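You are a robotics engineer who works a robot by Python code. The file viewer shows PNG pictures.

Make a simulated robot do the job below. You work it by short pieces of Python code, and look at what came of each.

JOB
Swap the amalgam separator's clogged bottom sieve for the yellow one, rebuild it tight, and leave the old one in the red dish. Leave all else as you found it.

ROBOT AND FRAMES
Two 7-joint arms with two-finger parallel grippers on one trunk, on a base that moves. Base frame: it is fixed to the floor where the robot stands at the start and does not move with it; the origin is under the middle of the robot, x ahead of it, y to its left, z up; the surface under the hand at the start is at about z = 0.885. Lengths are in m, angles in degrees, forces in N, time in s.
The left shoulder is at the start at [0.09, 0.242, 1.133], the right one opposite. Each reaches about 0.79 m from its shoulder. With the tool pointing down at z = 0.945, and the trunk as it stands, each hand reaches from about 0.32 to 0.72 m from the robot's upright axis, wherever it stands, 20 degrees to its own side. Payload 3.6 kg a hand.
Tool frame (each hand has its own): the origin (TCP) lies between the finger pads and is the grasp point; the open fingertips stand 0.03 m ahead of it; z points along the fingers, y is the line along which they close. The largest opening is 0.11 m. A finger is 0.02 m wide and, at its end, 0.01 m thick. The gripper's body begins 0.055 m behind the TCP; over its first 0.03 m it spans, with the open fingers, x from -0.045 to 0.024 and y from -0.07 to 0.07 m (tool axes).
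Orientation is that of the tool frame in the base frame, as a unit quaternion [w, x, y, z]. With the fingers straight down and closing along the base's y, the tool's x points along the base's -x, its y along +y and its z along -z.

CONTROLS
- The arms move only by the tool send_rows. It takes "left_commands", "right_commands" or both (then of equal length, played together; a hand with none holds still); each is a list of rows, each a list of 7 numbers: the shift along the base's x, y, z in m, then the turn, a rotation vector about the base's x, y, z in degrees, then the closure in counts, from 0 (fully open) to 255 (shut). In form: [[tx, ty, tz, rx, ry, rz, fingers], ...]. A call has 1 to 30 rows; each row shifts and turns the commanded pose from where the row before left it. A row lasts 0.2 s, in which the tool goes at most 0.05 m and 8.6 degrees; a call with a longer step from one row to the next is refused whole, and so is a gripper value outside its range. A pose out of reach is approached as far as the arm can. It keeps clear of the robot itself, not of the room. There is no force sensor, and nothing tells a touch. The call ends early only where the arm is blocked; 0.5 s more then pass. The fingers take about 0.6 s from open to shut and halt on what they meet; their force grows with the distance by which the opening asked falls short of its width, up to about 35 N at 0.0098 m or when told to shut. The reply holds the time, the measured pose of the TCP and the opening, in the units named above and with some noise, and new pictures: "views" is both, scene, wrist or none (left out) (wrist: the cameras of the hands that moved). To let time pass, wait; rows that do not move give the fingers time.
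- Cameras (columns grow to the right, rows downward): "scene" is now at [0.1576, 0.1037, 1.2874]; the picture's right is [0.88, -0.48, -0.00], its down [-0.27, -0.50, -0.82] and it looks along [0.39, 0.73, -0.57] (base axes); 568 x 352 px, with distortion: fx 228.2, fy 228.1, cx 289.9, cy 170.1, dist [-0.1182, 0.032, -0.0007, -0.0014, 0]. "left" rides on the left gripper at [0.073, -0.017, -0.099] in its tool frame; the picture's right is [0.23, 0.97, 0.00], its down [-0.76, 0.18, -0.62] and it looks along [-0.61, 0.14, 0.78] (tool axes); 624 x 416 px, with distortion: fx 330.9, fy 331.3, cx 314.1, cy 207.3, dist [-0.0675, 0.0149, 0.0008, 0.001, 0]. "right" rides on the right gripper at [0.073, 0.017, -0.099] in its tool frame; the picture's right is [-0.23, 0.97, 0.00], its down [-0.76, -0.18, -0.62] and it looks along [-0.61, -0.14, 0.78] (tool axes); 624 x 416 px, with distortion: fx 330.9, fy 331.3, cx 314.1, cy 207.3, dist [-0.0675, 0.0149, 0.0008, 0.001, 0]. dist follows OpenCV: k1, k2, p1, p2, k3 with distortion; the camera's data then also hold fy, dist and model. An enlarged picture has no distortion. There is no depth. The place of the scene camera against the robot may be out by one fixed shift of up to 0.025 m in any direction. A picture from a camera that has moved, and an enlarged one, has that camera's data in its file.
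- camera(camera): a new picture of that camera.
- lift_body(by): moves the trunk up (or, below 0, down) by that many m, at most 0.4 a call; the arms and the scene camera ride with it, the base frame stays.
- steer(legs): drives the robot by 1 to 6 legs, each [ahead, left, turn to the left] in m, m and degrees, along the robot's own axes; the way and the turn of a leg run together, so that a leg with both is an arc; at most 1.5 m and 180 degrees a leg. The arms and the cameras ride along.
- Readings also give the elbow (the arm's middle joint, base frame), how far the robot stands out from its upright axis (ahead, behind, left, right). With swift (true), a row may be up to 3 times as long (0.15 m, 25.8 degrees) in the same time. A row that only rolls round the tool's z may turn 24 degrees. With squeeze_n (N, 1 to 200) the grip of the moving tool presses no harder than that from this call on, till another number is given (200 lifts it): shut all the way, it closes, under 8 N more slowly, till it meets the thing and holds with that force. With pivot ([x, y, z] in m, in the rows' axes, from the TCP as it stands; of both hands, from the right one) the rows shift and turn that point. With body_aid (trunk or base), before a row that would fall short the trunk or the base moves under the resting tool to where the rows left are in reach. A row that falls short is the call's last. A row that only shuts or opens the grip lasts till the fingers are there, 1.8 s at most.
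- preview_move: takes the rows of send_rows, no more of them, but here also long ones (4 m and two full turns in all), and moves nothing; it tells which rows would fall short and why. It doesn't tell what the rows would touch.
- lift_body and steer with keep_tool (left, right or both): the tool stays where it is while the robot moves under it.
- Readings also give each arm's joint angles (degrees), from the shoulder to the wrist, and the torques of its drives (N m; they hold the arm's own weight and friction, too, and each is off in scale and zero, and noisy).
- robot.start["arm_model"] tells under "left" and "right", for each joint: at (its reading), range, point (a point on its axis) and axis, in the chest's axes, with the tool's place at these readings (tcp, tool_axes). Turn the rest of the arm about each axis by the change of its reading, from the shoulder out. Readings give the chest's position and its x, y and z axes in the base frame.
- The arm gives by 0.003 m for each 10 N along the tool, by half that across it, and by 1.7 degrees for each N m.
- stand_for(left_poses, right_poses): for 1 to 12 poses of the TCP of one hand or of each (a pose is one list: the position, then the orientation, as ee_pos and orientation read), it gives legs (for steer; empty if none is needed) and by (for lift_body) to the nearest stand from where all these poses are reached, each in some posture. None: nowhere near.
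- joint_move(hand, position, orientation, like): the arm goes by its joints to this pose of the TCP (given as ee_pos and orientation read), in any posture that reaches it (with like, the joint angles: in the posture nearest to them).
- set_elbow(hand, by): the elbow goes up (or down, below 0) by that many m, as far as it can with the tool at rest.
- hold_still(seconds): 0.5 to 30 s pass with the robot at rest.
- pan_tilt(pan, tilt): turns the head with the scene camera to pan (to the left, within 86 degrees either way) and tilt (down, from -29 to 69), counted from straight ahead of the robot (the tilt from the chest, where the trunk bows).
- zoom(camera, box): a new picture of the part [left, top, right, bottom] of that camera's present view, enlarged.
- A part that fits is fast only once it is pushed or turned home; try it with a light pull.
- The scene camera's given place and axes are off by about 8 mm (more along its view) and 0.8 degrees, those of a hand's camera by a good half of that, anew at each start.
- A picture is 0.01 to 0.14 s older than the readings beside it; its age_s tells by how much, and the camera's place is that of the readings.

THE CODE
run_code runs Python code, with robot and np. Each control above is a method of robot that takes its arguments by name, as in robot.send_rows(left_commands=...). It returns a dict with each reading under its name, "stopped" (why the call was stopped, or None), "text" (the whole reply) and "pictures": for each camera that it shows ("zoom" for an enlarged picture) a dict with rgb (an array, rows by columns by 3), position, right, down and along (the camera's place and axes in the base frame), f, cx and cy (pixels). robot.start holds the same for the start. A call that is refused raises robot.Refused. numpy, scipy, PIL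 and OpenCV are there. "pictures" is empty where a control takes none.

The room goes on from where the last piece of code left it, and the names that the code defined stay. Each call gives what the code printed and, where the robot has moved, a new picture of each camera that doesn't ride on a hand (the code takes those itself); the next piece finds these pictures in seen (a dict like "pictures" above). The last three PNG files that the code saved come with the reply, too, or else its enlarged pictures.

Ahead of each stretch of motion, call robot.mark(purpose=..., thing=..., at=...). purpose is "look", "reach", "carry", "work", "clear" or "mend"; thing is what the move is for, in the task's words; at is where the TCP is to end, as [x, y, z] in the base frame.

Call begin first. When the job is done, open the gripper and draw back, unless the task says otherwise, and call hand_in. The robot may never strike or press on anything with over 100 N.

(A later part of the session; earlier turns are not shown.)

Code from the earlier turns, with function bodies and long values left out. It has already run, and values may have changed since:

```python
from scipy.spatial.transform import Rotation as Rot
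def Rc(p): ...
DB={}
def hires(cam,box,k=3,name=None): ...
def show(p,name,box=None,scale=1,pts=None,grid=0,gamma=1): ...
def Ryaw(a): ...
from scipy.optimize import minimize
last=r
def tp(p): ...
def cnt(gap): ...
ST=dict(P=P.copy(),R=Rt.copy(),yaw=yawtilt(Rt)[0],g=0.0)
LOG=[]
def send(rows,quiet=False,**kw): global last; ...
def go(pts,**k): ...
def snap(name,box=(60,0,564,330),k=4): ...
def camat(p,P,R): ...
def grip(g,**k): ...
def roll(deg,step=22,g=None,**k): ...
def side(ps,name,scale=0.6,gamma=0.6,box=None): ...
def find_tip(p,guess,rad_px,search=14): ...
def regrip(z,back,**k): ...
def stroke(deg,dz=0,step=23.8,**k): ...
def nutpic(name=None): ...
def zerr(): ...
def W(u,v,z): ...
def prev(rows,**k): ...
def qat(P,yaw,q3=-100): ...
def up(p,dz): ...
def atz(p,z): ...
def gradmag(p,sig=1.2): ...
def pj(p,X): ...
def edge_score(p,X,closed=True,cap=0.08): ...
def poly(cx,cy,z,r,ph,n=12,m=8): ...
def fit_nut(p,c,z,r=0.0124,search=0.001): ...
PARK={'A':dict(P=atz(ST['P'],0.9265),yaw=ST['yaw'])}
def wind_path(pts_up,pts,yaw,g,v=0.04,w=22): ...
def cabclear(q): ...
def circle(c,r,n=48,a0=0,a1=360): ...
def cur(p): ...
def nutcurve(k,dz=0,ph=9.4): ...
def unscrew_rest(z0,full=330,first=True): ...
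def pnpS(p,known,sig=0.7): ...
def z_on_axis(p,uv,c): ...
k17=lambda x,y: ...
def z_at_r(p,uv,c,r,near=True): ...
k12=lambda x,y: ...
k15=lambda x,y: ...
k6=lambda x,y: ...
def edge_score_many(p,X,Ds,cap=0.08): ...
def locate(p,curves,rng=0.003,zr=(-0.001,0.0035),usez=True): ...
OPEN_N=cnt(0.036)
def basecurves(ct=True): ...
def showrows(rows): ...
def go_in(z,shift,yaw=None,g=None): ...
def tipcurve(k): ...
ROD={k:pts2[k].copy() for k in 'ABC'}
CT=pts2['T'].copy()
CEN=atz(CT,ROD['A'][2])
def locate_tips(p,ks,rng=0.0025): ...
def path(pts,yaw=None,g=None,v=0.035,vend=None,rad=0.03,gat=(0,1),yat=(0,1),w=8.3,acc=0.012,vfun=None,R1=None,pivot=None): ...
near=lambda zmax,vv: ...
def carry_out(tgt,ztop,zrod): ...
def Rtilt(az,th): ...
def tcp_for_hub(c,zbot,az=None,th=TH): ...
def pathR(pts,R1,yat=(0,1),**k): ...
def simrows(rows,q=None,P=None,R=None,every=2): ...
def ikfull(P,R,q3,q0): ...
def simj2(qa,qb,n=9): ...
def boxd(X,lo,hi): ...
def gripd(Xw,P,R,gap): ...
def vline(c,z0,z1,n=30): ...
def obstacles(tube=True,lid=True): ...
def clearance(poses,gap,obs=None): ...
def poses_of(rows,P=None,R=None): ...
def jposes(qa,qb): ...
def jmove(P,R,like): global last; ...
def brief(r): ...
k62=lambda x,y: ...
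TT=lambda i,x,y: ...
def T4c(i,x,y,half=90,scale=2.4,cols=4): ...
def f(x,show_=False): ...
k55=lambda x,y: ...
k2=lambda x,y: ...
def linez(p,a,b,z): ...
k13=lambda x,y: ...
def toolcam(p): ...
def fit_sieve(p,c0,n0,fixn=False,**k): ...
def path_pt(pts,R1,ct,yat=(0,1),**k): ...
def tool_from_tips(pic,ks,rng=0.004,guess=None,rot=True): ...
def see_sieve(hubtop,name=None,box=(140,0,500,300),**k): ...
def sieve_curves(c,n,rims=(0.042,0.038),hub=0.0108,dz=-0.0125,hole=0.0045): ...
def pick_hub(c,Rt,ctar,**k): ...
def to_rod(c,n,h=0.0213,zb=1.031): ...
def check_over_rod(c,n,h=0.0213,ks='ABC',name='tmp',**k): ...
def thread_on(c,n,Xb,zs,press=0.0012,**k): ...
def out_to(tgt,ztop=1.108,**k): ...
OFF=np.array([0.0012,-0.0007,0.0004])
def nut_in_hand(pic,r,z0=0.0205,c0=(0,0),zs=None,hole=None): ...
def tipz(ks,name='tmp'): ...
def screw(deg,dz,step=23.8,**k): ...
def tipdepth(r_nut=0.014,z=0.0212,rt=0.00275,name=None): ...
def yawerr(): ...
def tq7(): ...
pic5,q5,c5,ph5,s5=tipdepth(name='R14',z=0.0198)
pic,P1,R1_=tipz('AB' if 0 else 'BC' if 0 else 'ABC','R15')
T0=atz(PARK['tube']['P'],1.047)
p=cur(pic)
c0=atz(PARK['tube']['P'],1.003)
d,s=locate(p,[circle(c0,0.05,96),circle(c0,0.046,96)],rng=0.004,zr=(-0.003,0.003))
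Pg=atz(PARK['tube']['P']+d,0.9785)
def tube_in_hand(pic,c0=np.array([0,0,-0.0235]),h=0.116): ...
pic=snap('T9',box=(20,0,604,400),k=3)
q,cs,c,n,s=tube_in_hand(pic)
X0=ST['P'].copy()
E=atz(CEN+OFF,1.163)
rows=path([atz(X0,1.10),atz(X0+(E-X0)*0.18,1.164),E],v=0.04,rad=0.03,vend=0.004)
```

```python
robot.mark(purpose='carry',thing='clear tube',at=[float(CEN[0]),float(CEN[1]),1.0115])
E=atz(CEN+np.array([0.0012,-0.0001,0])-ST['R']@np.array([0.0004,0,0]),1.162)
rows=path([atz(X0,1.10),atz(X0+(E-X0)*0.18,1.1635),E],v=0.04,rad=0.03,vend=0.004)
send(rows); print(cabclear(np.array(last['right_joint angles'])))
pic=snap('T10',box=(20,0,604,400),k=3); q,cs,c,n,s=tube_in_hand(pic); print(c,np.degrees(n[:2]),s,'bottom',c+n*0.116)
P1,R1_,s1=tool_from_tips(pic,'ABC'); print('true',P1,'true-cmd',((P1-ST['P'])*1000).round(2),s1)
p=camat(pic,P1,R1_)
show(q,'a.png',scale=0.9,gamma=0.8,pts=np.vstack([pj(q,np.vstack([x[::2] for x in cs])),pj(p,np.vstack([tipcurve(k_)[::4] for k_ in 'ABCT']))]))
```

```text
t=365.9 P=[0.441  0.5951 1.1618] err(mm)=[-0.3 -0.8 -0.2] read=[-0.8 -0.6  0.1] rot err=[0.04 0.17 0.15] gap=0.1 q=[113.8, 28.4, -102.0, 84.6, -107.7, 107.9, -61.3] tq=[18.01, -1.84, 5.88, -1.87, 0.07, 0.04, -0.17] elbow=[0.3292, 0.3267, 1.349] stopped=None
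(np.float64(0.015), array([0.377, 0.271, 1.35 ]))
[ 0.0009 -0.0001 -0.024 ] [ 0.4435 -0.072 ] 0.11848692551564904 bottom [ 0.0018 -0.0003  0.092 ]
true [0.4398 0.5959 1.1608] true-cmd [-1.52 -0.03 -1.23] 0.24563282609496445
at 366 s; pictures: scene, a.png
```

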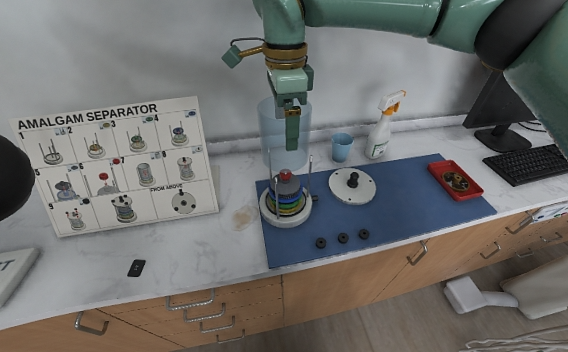

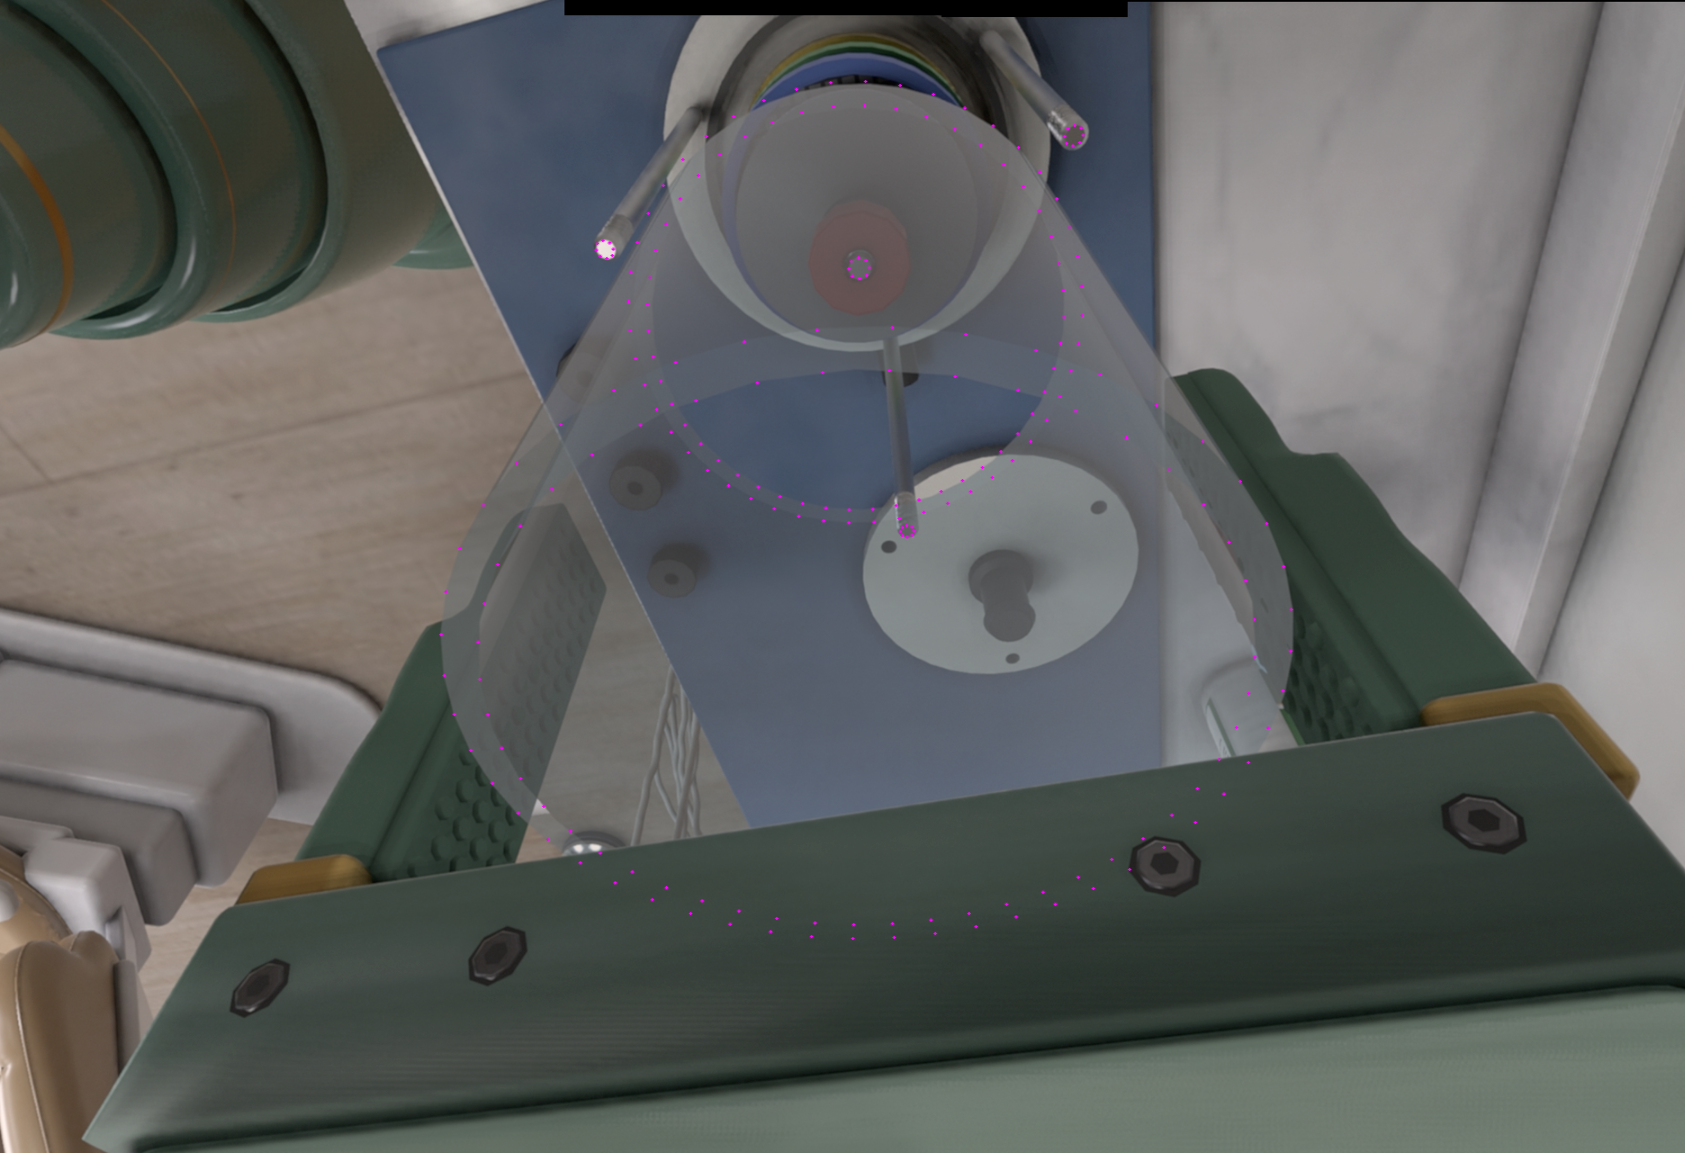

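```python
P_=ST['P']+np.array([0.0004,-0.0004,0])
go([atz(P_,1.15),atz(P_,1.017)],v=0.022,acc=0.008,vend=0.004,rad=0.005)
pic=snap('T11',box=(20,0,604,400),k=3); q,cs,c,n,s=tube_in_hand(pic); print(c,np.degrees(n[:2]),s,'bottom',c+n*0.116)
P1,R1_,s1=tool_from_tips(pic,'AC'); print('true',P1,'true-cmd',((P1-ST['P'])*1000).round(2),s1)
p=camat(pic,P1,R1_)
show(q,'a.png',scale=0.9,gamma=0.8,pts=np.vstack([pj(p,np.vstack([tipcurve(k_)[::4] for k_ in 'ABCT']))]))
pz=snap('T12',box=(190,10,440,190),k=6); show(pz,'b.png',gamma=0.7)
for k_ in ['T1','T2','T3']: print(k_,DB[k_]['rgb'].shape,tp(DB[k_])[0])
```

```text
t=368.0 P=[0.4411 0.5967 1.0169] err(mm)=[-0.7  1.2 -0.1] read=[-0.5  0.7 -0.8] rot err=[-0.07  0.22  0.21] gap=0.1 q=[97.7, 28.7, -104.3, 86.0, -114.0, 92.3, -51.9] tq=[17.31, -1.17, 6.17, -0.71, 0.06, -0.1, -0.2] elbow=[0.3447, 0.3305, 1.271] stopped=None
[ 0.0008 -0.0001 -0.0242] [0.0409 0.0929] 0.12173590350215235 bottom [0.0009 0.0001 0.0918]
true [0.4419 0.5942 1.0135] true-cmd [ 0.19 -1.31 -3.52] 0.18690188046938053
T1 (1273, 2317, 3) [0.4392 0.5969 1.0729]
T2 (955, 1738, 3) [0.4393 0.5956 1.0118]
T3 (955, 1738, 3) [0.4405 0.5966 1.0317]
at 368 s; pictures: scene, a.png, b.png
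```

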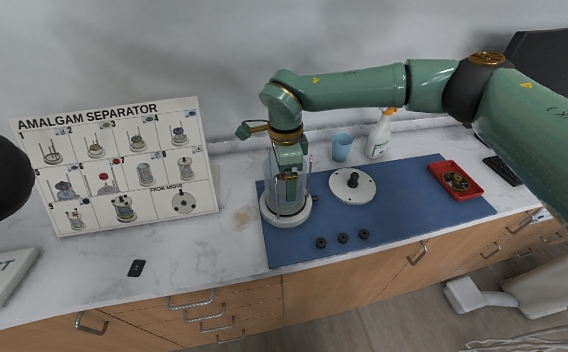

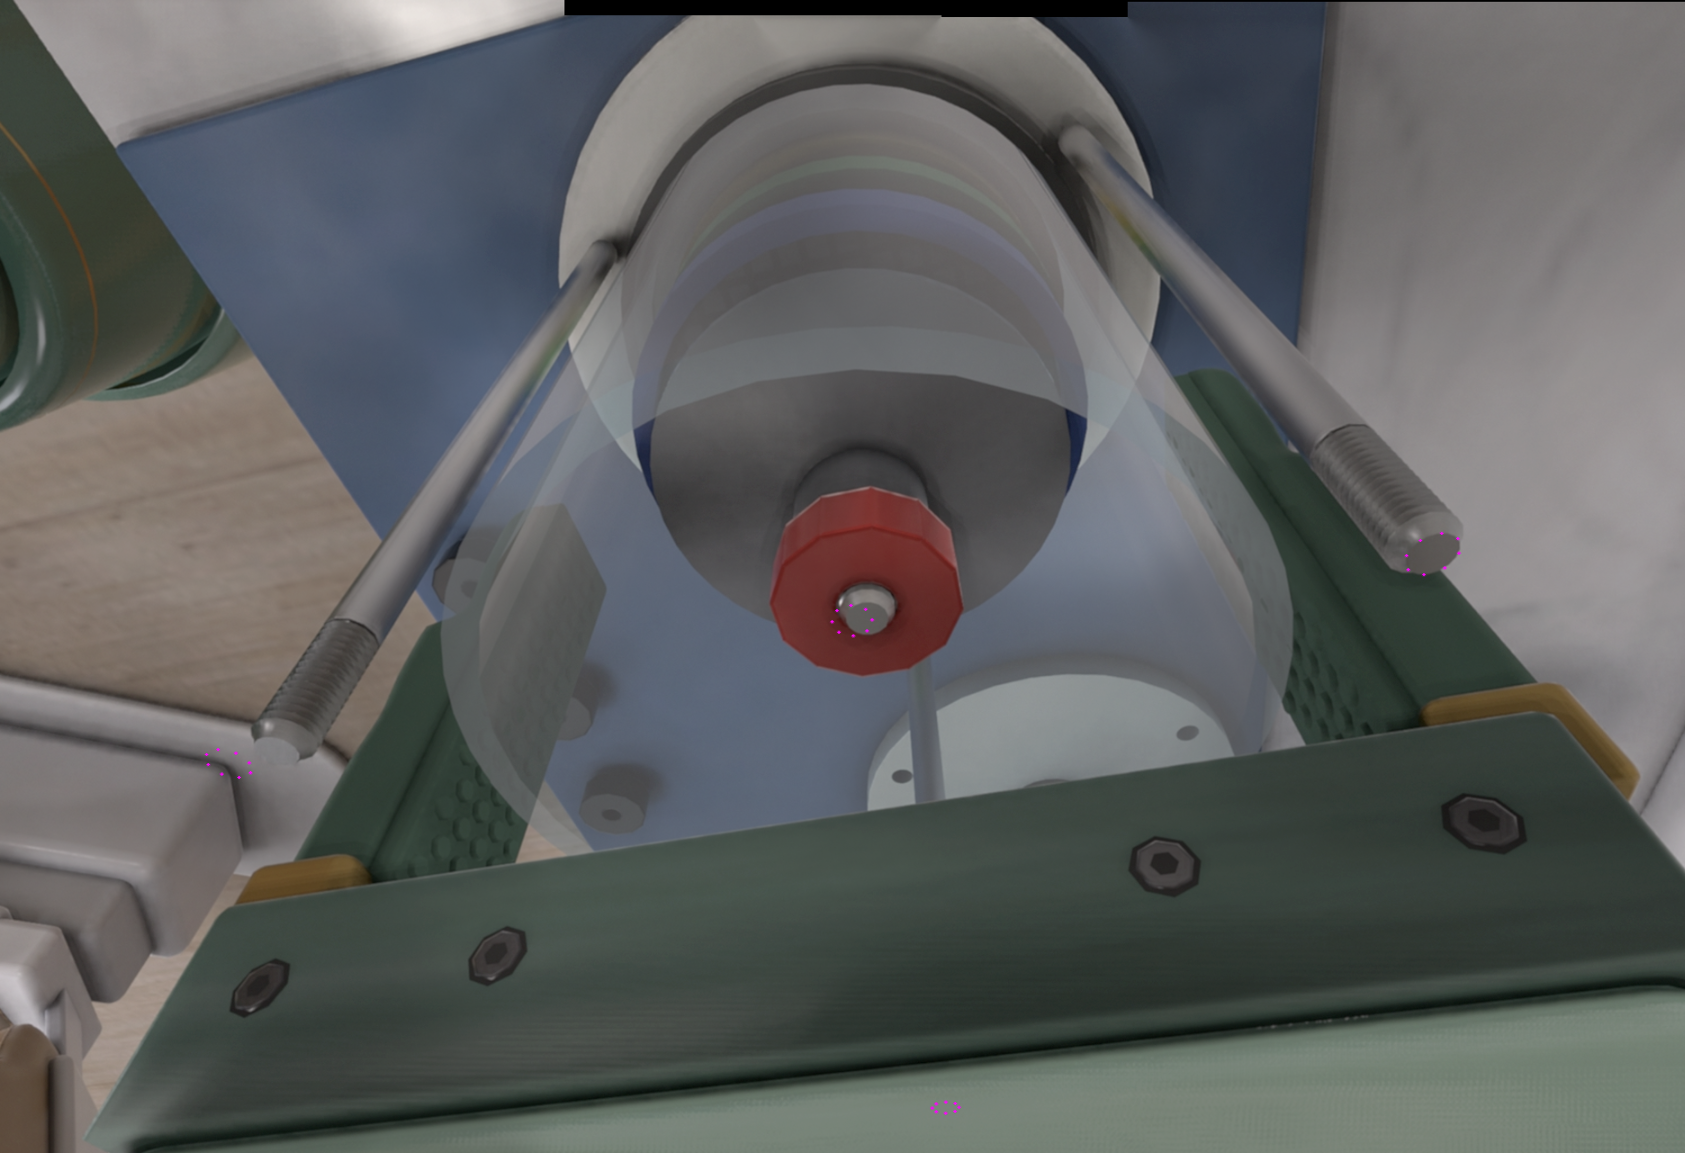

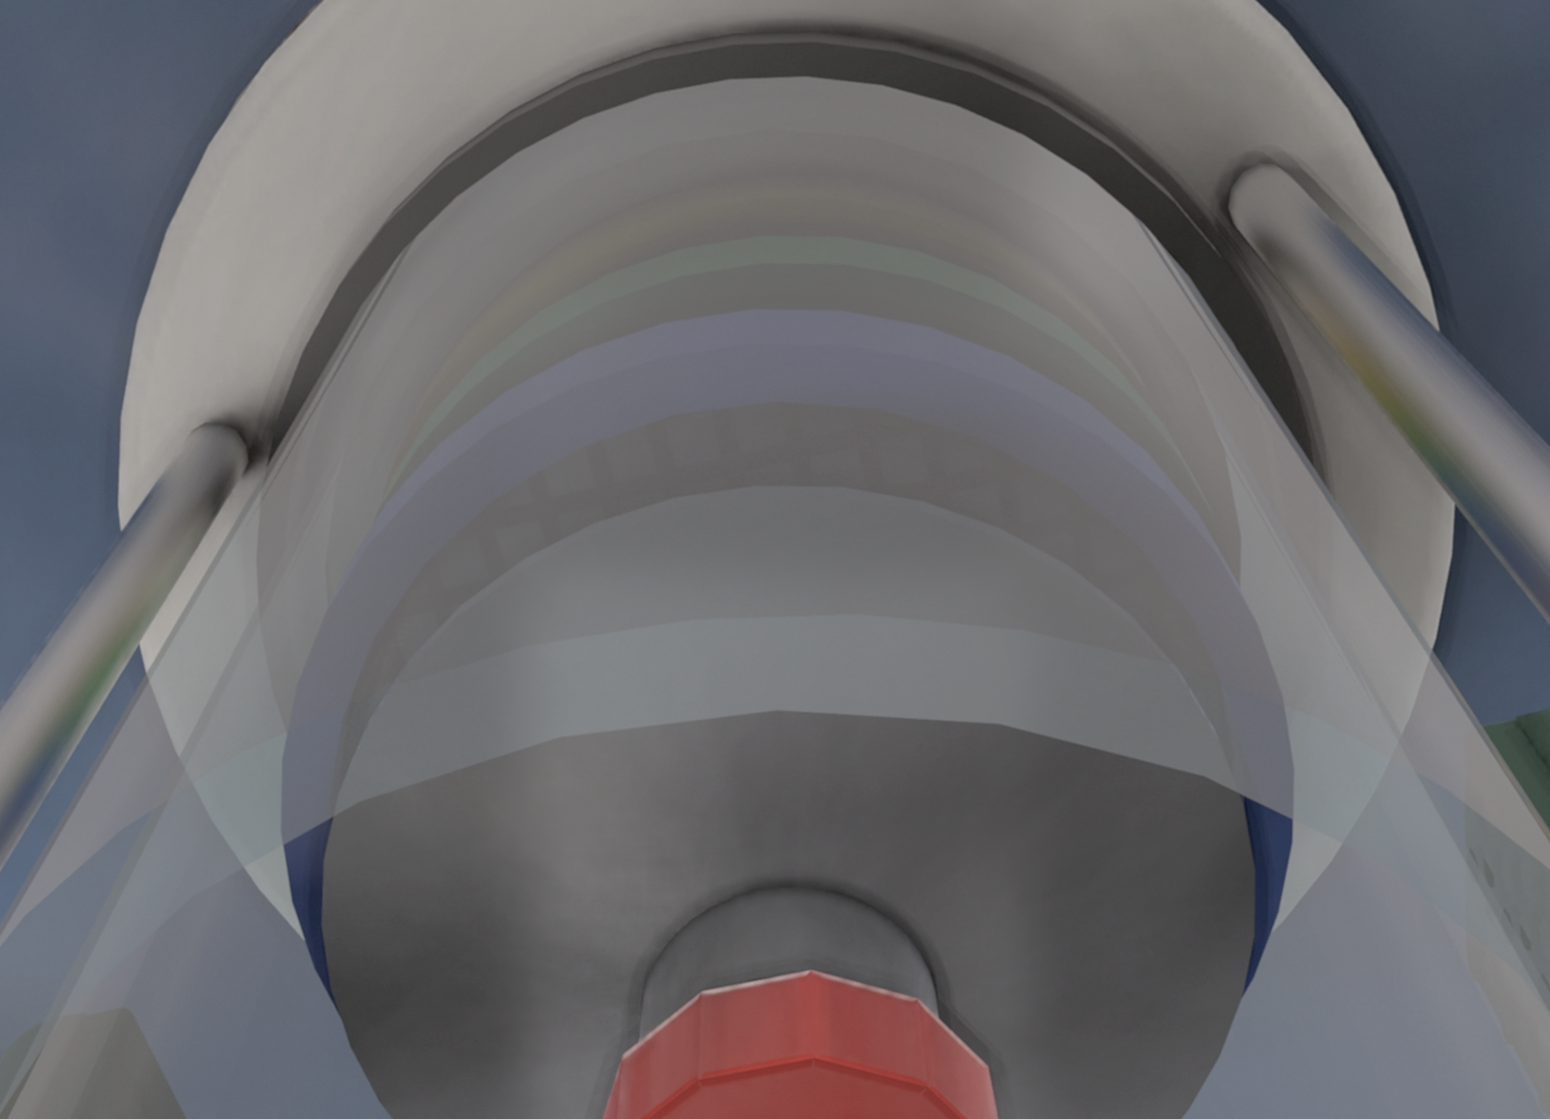

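```python
P1,R1_,s1=tool_from_tips(pic,'ACT',rng=0.0018); print('true',P1,'true-cmd',((P1-ST['P'])*1000).round(2),s1)
p=camat(pic,P1,R1_)
print('tube top',(P1+R1_@c-atz(CEN,0))*1000,'bottom',(P1+R1_@(c+n*0.116)-atz(CEN,0))*1000)
show(q,'a.png',scale=0.6,gamma=0.8,pts=np.vstack([pj(p,np.vstack([tipcurve(k_)[::4] for k_ in 'ACT']))]))
po=DB['T2']; Pold=ST['P'].copy(); ST['P']=np.array([0.4399,0.5967,1.0132])
try:
    P2,R2_,s2=tool_from_tips(po,'ACT',rng=0.0025,guess=np.array([0,0,0.0012]))
finally: ST['P']=Pold
qo,cso,co,no,so=tube_in_hand(po); print('orig',P2,s2,co,np.degrees(no[:2]),so,'top',(P2+R2_@co-atz(CEN,0))*1000,'bottom',(P2+R2_@(co+no*0.116)-atz(CEN,0))*1000)
show(qo,'b.png',scale=0.7,gamma=0.8,pts=np.vstack([pj(qo,np.vstack([x[::2] for x in cso])),pj(camat(po,P2,R2_),np.vstack([tipcurve(k_)[::4] for k_ in 'ACT']))]))
```

```text
true [0.4399 0.5962 1.0164] true-cmd [-1.82  0.75 -0.61] 0.2108488631796245
tube top [  -0.3175    0.7038 1040.556 ] bottom [ -0.5834   0.6765 924.5563]
orig [0.4405 0.5963 1.0118] 0.23139315400906232 [-0.0002 -0.0001 -0.0217] [ 0.0203 -0.0444] 0.11788049709119823 top [   0.3168   -0.2768 1033.5535] bottom [  0.3958  -0.4031 917.5536]
at 368 s; pictures: a.png, b.png
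```

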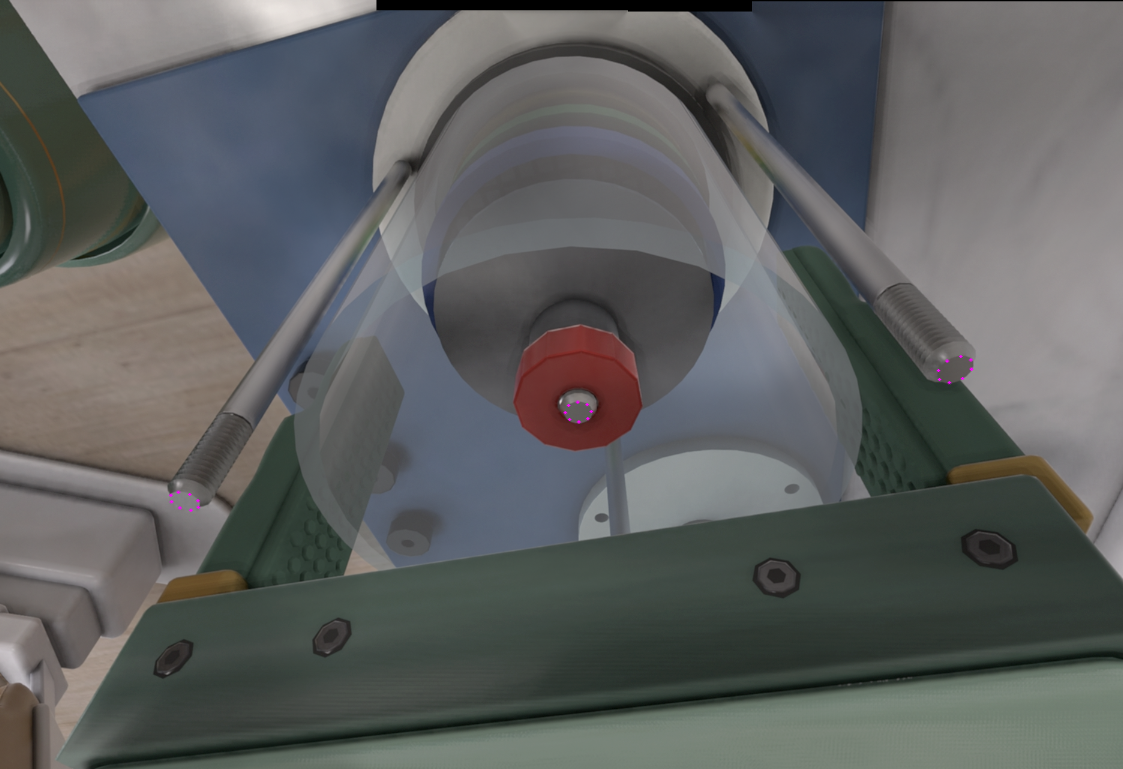

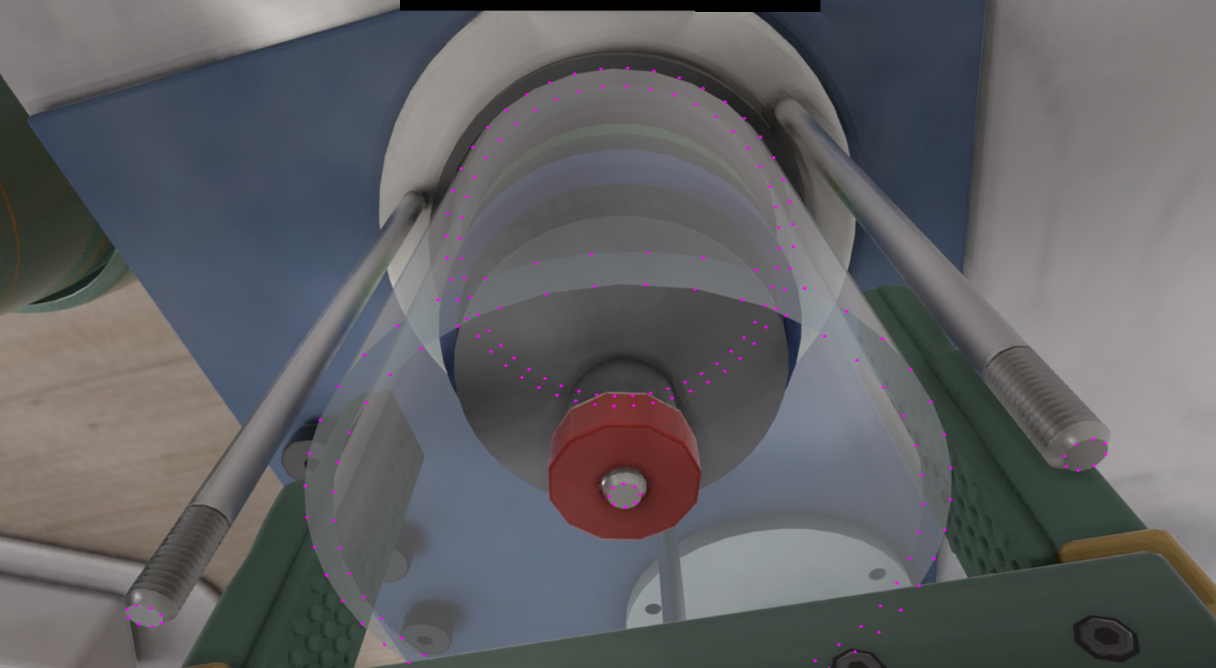

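```python
P_=ST['P']+np.array([0.0005,-0.0008,0])
go([atz(P_,1.014),atz(P_,1.0085)],v=0.004,acc=0.004,vend=0.0015,rad=0.002)
pic=snap('T13',box=(20,0,604,400),k=3); q,cs,c,n,s=tube_in_hand(pic); print(c,np.degrees(n[:2]),s)
P1,R1_,s1=tool_from_tips(pic,'ACT',rng=0.0018,guess=np.array([0.0015,-0.0005,-0.0008])); print('true',P1,'true-cmd',((P1-ST['P'])*1000).round(2),s1)
p=camat(pic,P1,R1_)
print('tube top',(P1+R1_@c-atz(CEN,0))*1000,'bottom',(P1+R1_@(c+n*0.116)-atz(CEN,0))*1000)
show(q,'a.png',scale=0.65,gamma=0.8,pts=np.vstack([pj(p,np.vstack([tipcurve(k_)[::4] for k_ in 'ACT']))]))
```

```text
t=368.9 P=[0.442  0.5957 1.0088] err(mm)=[-0.3  1.   0.3] read=[-1.8  0.1  1.1] rot err=[0.06 0.09 0.38] gap=0.1 q=[96.9, 28.6, -104.4, 85.6, -114.2, 91.6, -51.9] tq=[14.6, -0.42, 4.53, 0.0, 0.17, 0.16, -0.17] elbow=[0.3412, 0.3315, 1.2659] stopped=None
[ 0.0008 -0.0001 -0.0241] [-0.1882  0.0432] 0.1249573001072628
true [0.4406 0.5959 1.0094] true-cmd [-1.6   1.17  0.94] 0.23179653771793565
tube top [   0.3181    0.2028 1033.5449] bottom [  0.2789  -0.042  917.5452]
at 369 s; pictures: scene, a.png
```

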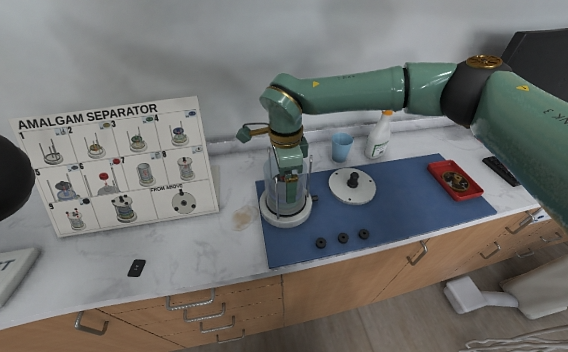

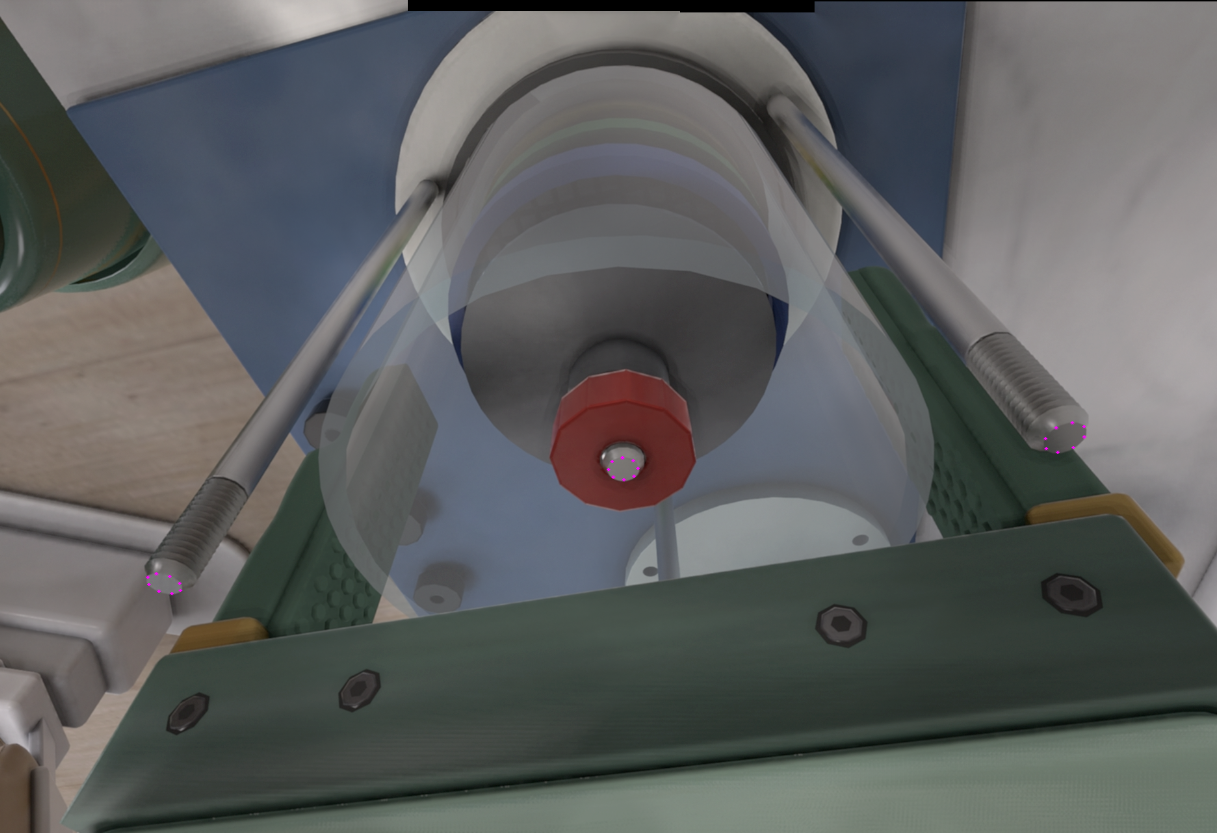

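```python
robot.mark(purpose='clear',thing='clear tube',at=[float(CEN[0]),float(CEN[1]),1.111])
grip(0,quiet=True,squeeze_n=200); print(last['right_finger_gap'])
robot.mark(purpose='reach',thing='lid',at=[float(x) for x in PARK['lid']['P']])
tgt=up(PARK['lid']['P'],0.014); ztop=1.108
via=atz(CEN+(tgt-CEN)*min(1,0.115/np.linalg.norm((tgt-CEN)[:2])),ztop)
rows=path([atz(ST['P'],ztop+0.003),via,up(tgt,0.04),tgt],rad=0.022,v=0.045,vfun=near(1.06,0.025),g=cnt(0.04),gat=(0.45,0.85))
prev(rows); ob=obstacles(tube=False); ob['tubetop']=(circle(atz(CEN,1.034),0.05),0.0)
ps=poses_of(rows); gs=np.repeat([0.11*(1-r_[6]/255) for r_ in rows],2)
mn={}
for ps_,g_ in zip(ps,gs):
    for k_,v_ in clearance([ps_],g_,ob).items(): mn[k_]=min(mn.get(k_,9),v_[0])
print(mn)
if min(mn[k_] for k_ in 'ABC')>0.004 and mn['tubetop']>0.003:
    send(rows)
    pic=snap('L5',box=(60,0,564,330)); show(pic,'a.png',scale=0.6,gamma=0.8)
    for k_ in ['D1','D2','D3','E1','E2','E3']: print(k_,DB[k_]['rgb'].shape,tp(DB[k_])[0])
    show(DB['D3'],'b.png',scale=0.6,gamma=0.8)
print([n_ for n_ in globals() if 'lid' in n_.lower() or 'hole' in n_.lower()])
```

```text
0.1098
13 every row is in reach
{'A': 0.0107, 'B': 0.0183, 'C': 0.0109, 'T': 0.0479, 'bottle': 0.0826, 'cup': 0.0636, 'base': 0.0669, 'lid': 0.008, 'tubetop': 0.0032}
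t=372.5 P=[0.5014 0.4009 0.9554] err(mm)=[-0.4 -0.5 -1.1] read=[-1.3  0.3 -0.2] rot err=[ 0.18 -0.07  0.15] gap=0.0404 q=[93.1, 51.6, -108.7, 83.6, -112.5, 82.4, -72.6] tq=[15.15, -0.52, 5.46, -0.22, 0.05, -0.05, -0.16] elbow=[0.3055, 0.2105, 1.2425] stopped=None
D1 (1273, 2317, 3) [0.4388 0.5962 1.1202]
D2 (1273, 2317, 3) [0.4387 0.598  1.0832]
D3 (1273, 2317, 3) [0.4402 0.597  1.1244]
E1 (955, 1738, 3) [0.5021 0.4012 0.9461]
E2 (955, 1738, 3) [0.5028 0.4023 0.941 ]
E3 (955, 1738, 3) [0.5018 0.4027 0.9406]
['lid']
at 373 s; pictures: scene, a.png, b.png
```

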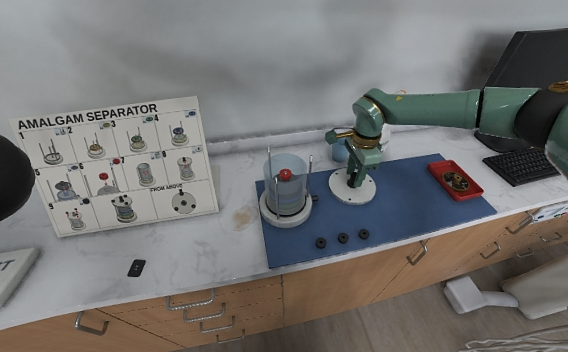

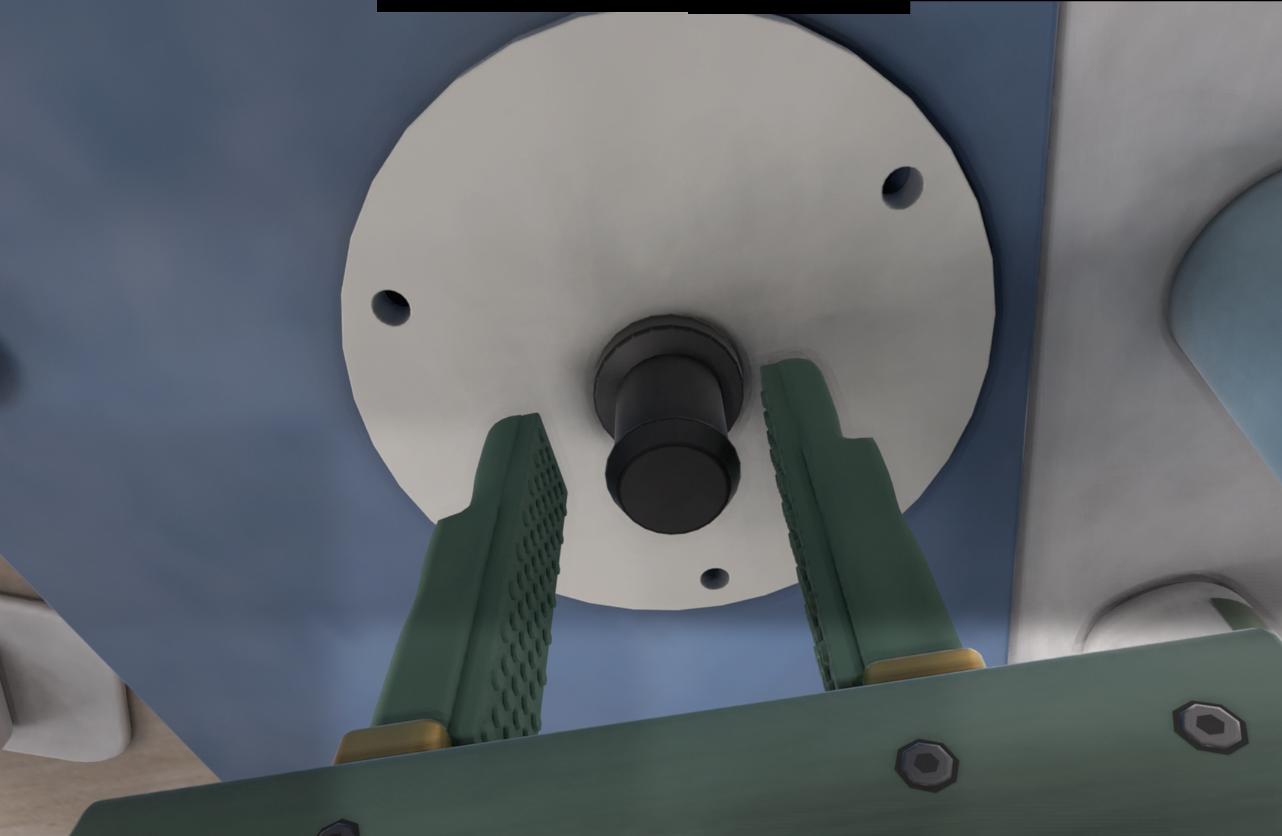

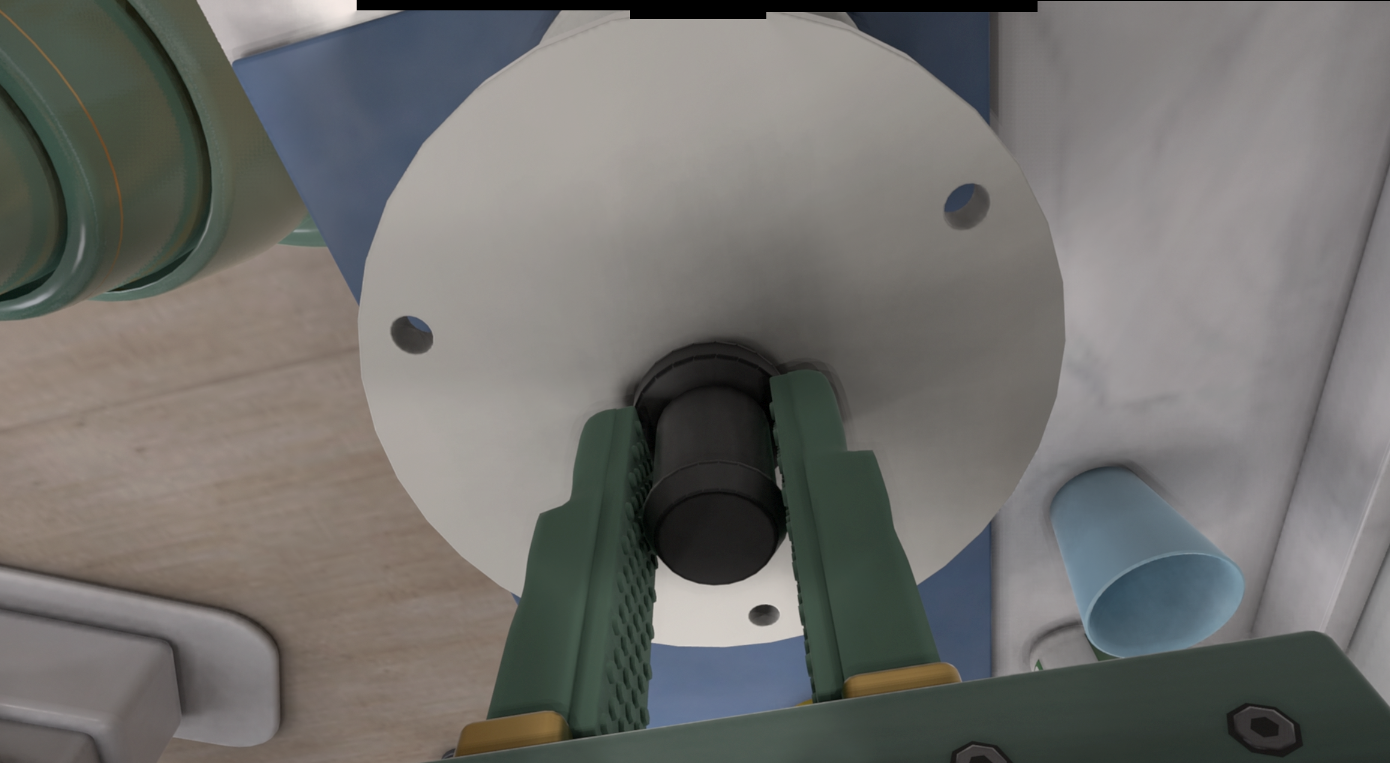

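```python
HOL=np.array([np.r_[(ROD[k][:2]-CEN[:2]),0] for k in 'ABC']); print(HOL,np.linalg.norm(HOL,axis=1))
def lid_curves(c,R,rh=0.0035,hs=0.039):
    loc=[circle(h,rh,32) for h in HOL]+[circle(np.array([0,0,hs]),0.010,48)]
    return [c+X@R.T for X in loc]
def fit_lid(p,c0,R0,tilt=True,rng=0.003,**k):
    d,s=locate(p,lid_curves(c0,R0,**k)[:3],rng=rng,zr=(-0.003,0.003))
    def mk(x): return c0+x[:3]/1000,Rot.from_rotvec(np.radians([x[3]*tilt,x[4]*tilt,x[5]])).as_matrix()@R0
    best=None
    for a in (-1,0,1):
        x0=np.r_[d*1000,0,0,a]
        s=minimize(lambda x:-np.mean([edge_score(p,X) for X in lid_curves(*mk(x),**k)]),x0,method='Nelder-Mead',options=dict(initial_simplex=x0+np.vstack([np.zeros(6),np.diag([.2,.2,.3,.3,.3,.3])]),xatol=0.005,fatol=1e-6,maxfev=2500))
        if best is None or s.fun<best.fun: best=s
    c,R=mk(best.x); return c,R,-best.fun,best.x
p=cur(pic); c0=atz(PARK['lid']['P'],0.9035)
for rh in (0.0033,0.0035,0.0037,0.004):
    for hs in (0.039,0.040):
        c,R,s,x=fit_lid(p,c0,np.eye(3),rh=rh,hs=hs); print(rh,hs,c.round(4),x[3:].round(2),round(s,4))
c,R,s,x=fit_lid(p,c0,np.eye(3))
show(p,'a.png',scale=0.7,gamma=0.8,pts=pj(p,np.vstack([X[::2] for X in lid_curves(c,R)]+[c+circle(np.zeros(3),0.069,48)@R.T])))
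```

```text
[[-0.0551  0.0206  0.    ]
 [ 0.0098 -0.058   0.    ]
 [ 0.0454  0.0376  0.    ]] [0.0588 0.0588 0.0589]
0.0033 0.039 [0.5042 0.3991 0.9029] [ 0.11  0.13 -0.18] 0.2445
0.0033 0.04 [0.5041 0.3993 0.9028] [-0.26  0.47 -0.12] 0.2489
0.0035 0.039 [0.504  0.3992 0.9031] [-0.09  0.11 -0.12] 0.2725
0.0035 0.04 [0.5041 0.3991 0.9027] [-0.31  0.47 -0.28] 0.271
0.0037 0.039 [0.5039 0.3991 0.9032] [-0.2   0.27 -0.05] 0.2733
0.0037 0.04 [0.5041 0.399  0.9025] [-0.63  0.32 -0.34] 0.2731
0.004 0.039 [0.504  0.399  0.9027] [ 0.15  0.37 -0.16] 0.2699
0.004 0.04 [0.504  0.399  0.9025] [-0.43  0.49 -0.26] 0.2726
at 373 s; pictures: a.png
```

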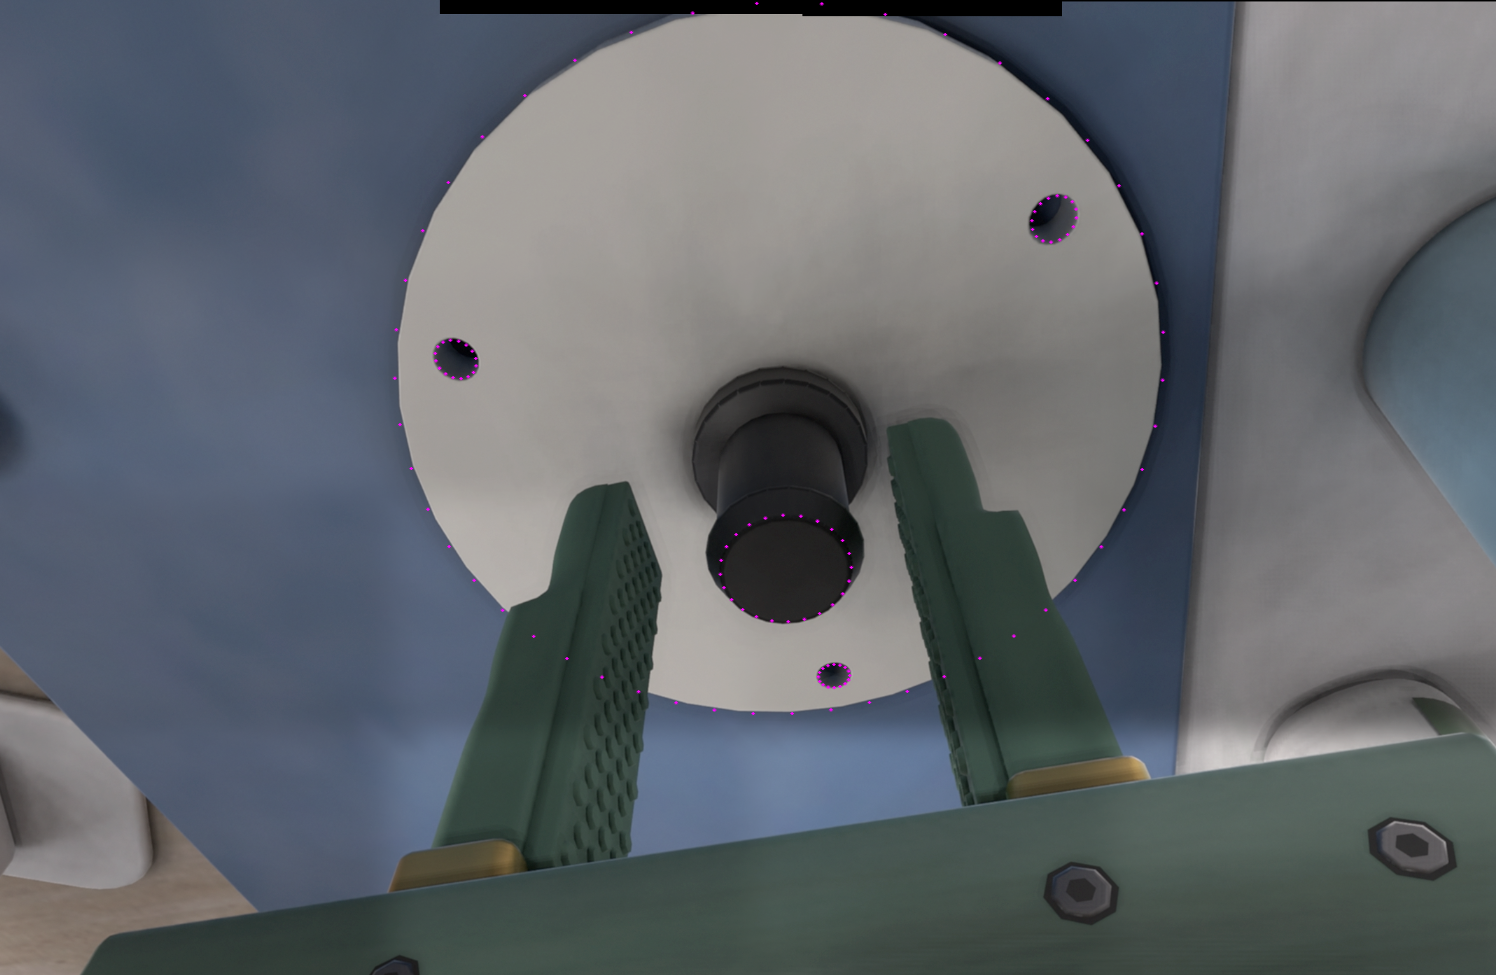

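```python
go([np.array([0.5040,0.3991,0.942])],v=0.01,acc=0.008,g=cnt(0.034),quiet=True); grip(255)
RL0=Ryaw(-80.6).T
def lid_in_hand(pic,c0=np.array([0,0,0.039]),R0=RL0):
    q=toolcam(pic); c,R,s,x=fit_lid(q,c0,R0,rh=0.0037,hs=0.0394); return q,c,R,s,x
pic=snap('L6'); q,cL,RL,s,x=lid_in_hand(pic); print(cL,x[3:],s)
for k_ in ('D2','D3'):
    q_,c_,R_,s_,x_=lid_in_hand(DB[k_]); print(k_,c_,x_[3:],s_)
show(q,'a.png',scale=0.6,gamma=0.8,pts=pj(q,np.vstack([X[::2] for X in lid_curves(cL,RL,rh=0.0037,hs=0.0394)])))
```

```text
t=374.0 P=[0.5041 0.3983 0.9418] err(mm)=[ 0.1 -0.8 -0.2] read=[-1.2 -0.2 -0.2] rot err=[0.15 0.03 0.02] gap=0.0241 q=[91.1, 50.9, -108.6, 81.3, -112.1, 80.7, -73.2] tq=[15.93, -0.62, 5.56, -0.58, 0.09, -0.09, -0.22] elbow=[0.3089, 0.2191, 1.2356] stopped=None
[ 0.0009 -0.0002  0.0385] [-0.021  -0.0874  0.1451] 0.2744463535202064
D2 [-0.0014 -0.0003  0.0397] [-0.114   0.2188 -0.3698] 0.2306142520789332
D3 [-0.0008 -0.0002  0.0391] [-0.0658  0.3407  0.1722] 0.27182380241853105
at 374 s; pictures: scene, a.png
```

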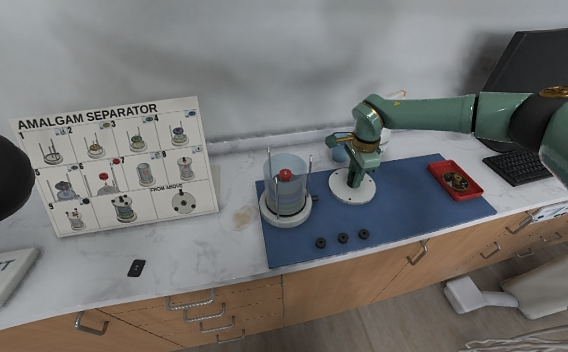

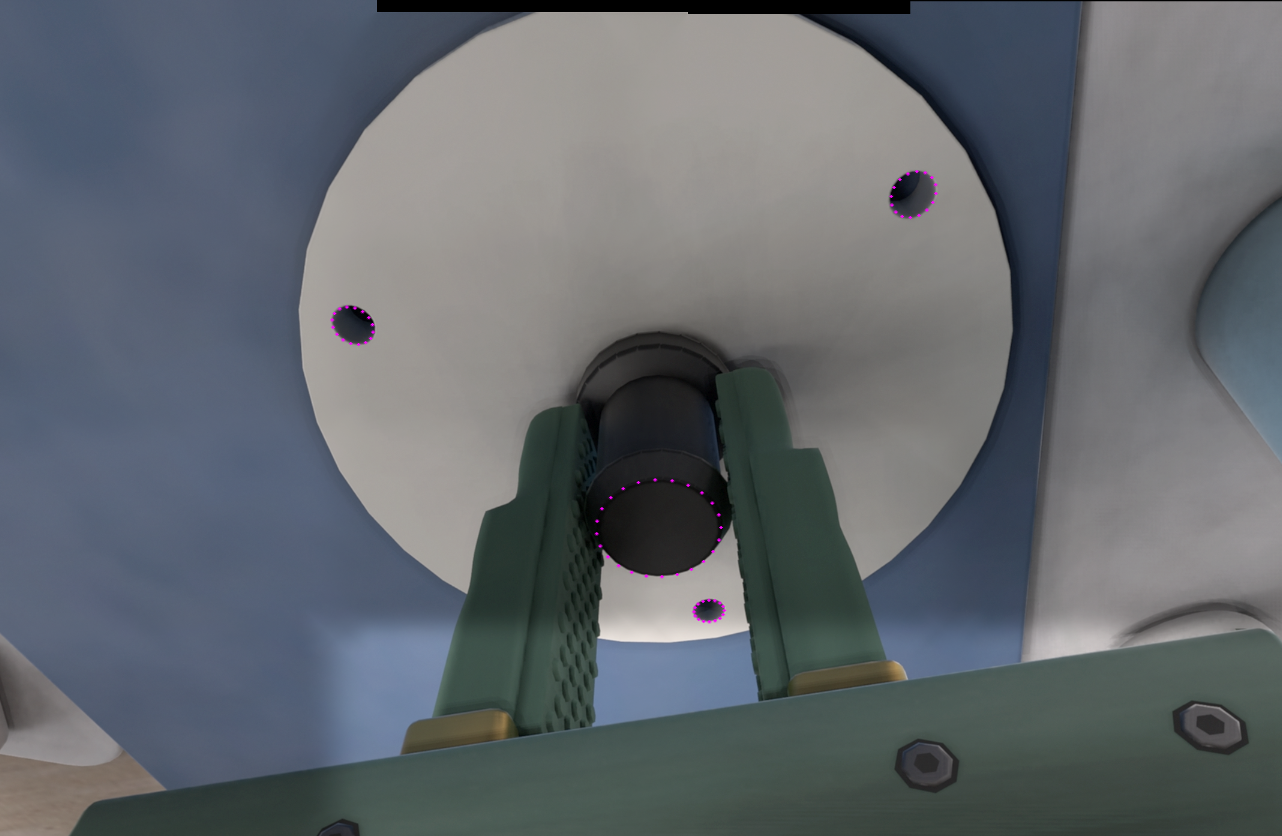

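```python
Sa=hires('scene',[245,130,335,235],6,'S20')
robot.mark(purpose='carry',thing='lid',at=[float(CEN[0]),float(CEN[1]),1.0825])
X0=ST['P'].copy(); E=atz(CEN+np.array([0.0015,-0.0004,0])-ST['R']@np.r_[cL[:2],0],1.126)
rows=path([atz(X0,1.05),atz(X0+(E-X0)*0.22,1.127),E,atz(E,1.1132)],v=0.04,rad=0.025,vend=0.003,vfun=near(1.2,0.012))
Ps=np.array([p_[0] for p_ in poses_of(rows)])
gapz=[(round(float(np.linalg.norm(P_[:2]-ROD['B'][:2])-0.072),3),round(float(P_[2]-0.0485-1.06),3)) for P_ in Ps]; print(gapz)
prev(rows)
if all(a>0.012 or b>0.004 for a,b in gapz):
    send(rows); print(cabclear(np.array(last['right_joint angles'])))
    pic=snap('L7'); q,cL,RL,s,x=lid_in_hand(pic,cL); print(cL,x[3:],s)
    show(q,'a.png',scale=0.6,gamma=0.8)
    Sb=hires('scene',[245,130,335,235],6,'S21'); side([Sa,Sb],'b.png',scale=1.5,gamma=0.8,box=(0,0,560,640))
```

```text
[(0.077, -0.16), (0.077, -0.154), (0.077, -0.143), (0.077, -0.132), (0.077, -0.115), (0.077, -0.098), (0.076, -0.08), (0.075, -0.061), (0.067, -0.044), (0.059, -0.027), (0.049, -0.011), (0.039, 0.005), (0.022, 0.012), (0.005, 0.018), (-0.013, 0.018), (-0.031, 0.018), (-0.046, 0.018), (-0.06, 0.018), (-0.061, 0.018), (-0.052, 0.018), (-0.043, 0.018), (-0.034, 0.018), (-0.028, 0.018), (-0.021, 0.018), (-0.018, 0.014), (-0.015, 0.011), (-0.015, 0.008), (-0.015, 0.005)]
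14 every row is in reach
t=377.1 P=[0.4413 0.5952 1.1126] err(mm)=[-0.6  0.1 -0.6] read=[ 0.3 -0.5 -1.1] rot err=[0.19 0.04 0.01] gap=0.0241 q=[107.7, 29.4, -101.5, 86.6, -110.8, 103.2, -57.5] tq=[18.2, -0.72, 6.44, -1.22, 0.06, -0.09, -0.18] elbow=[0.3387, 0.3209, 1.3222] stopped=None
(np.float64(0.06), array([0.383, 0.267, 1.321]))
[ 0.0007 -0.0002  0.0392] [-0.1569  0.156   0.108 ] 0.2716795907510789
at 377 s; pictures: scene, a.png, b.png
```

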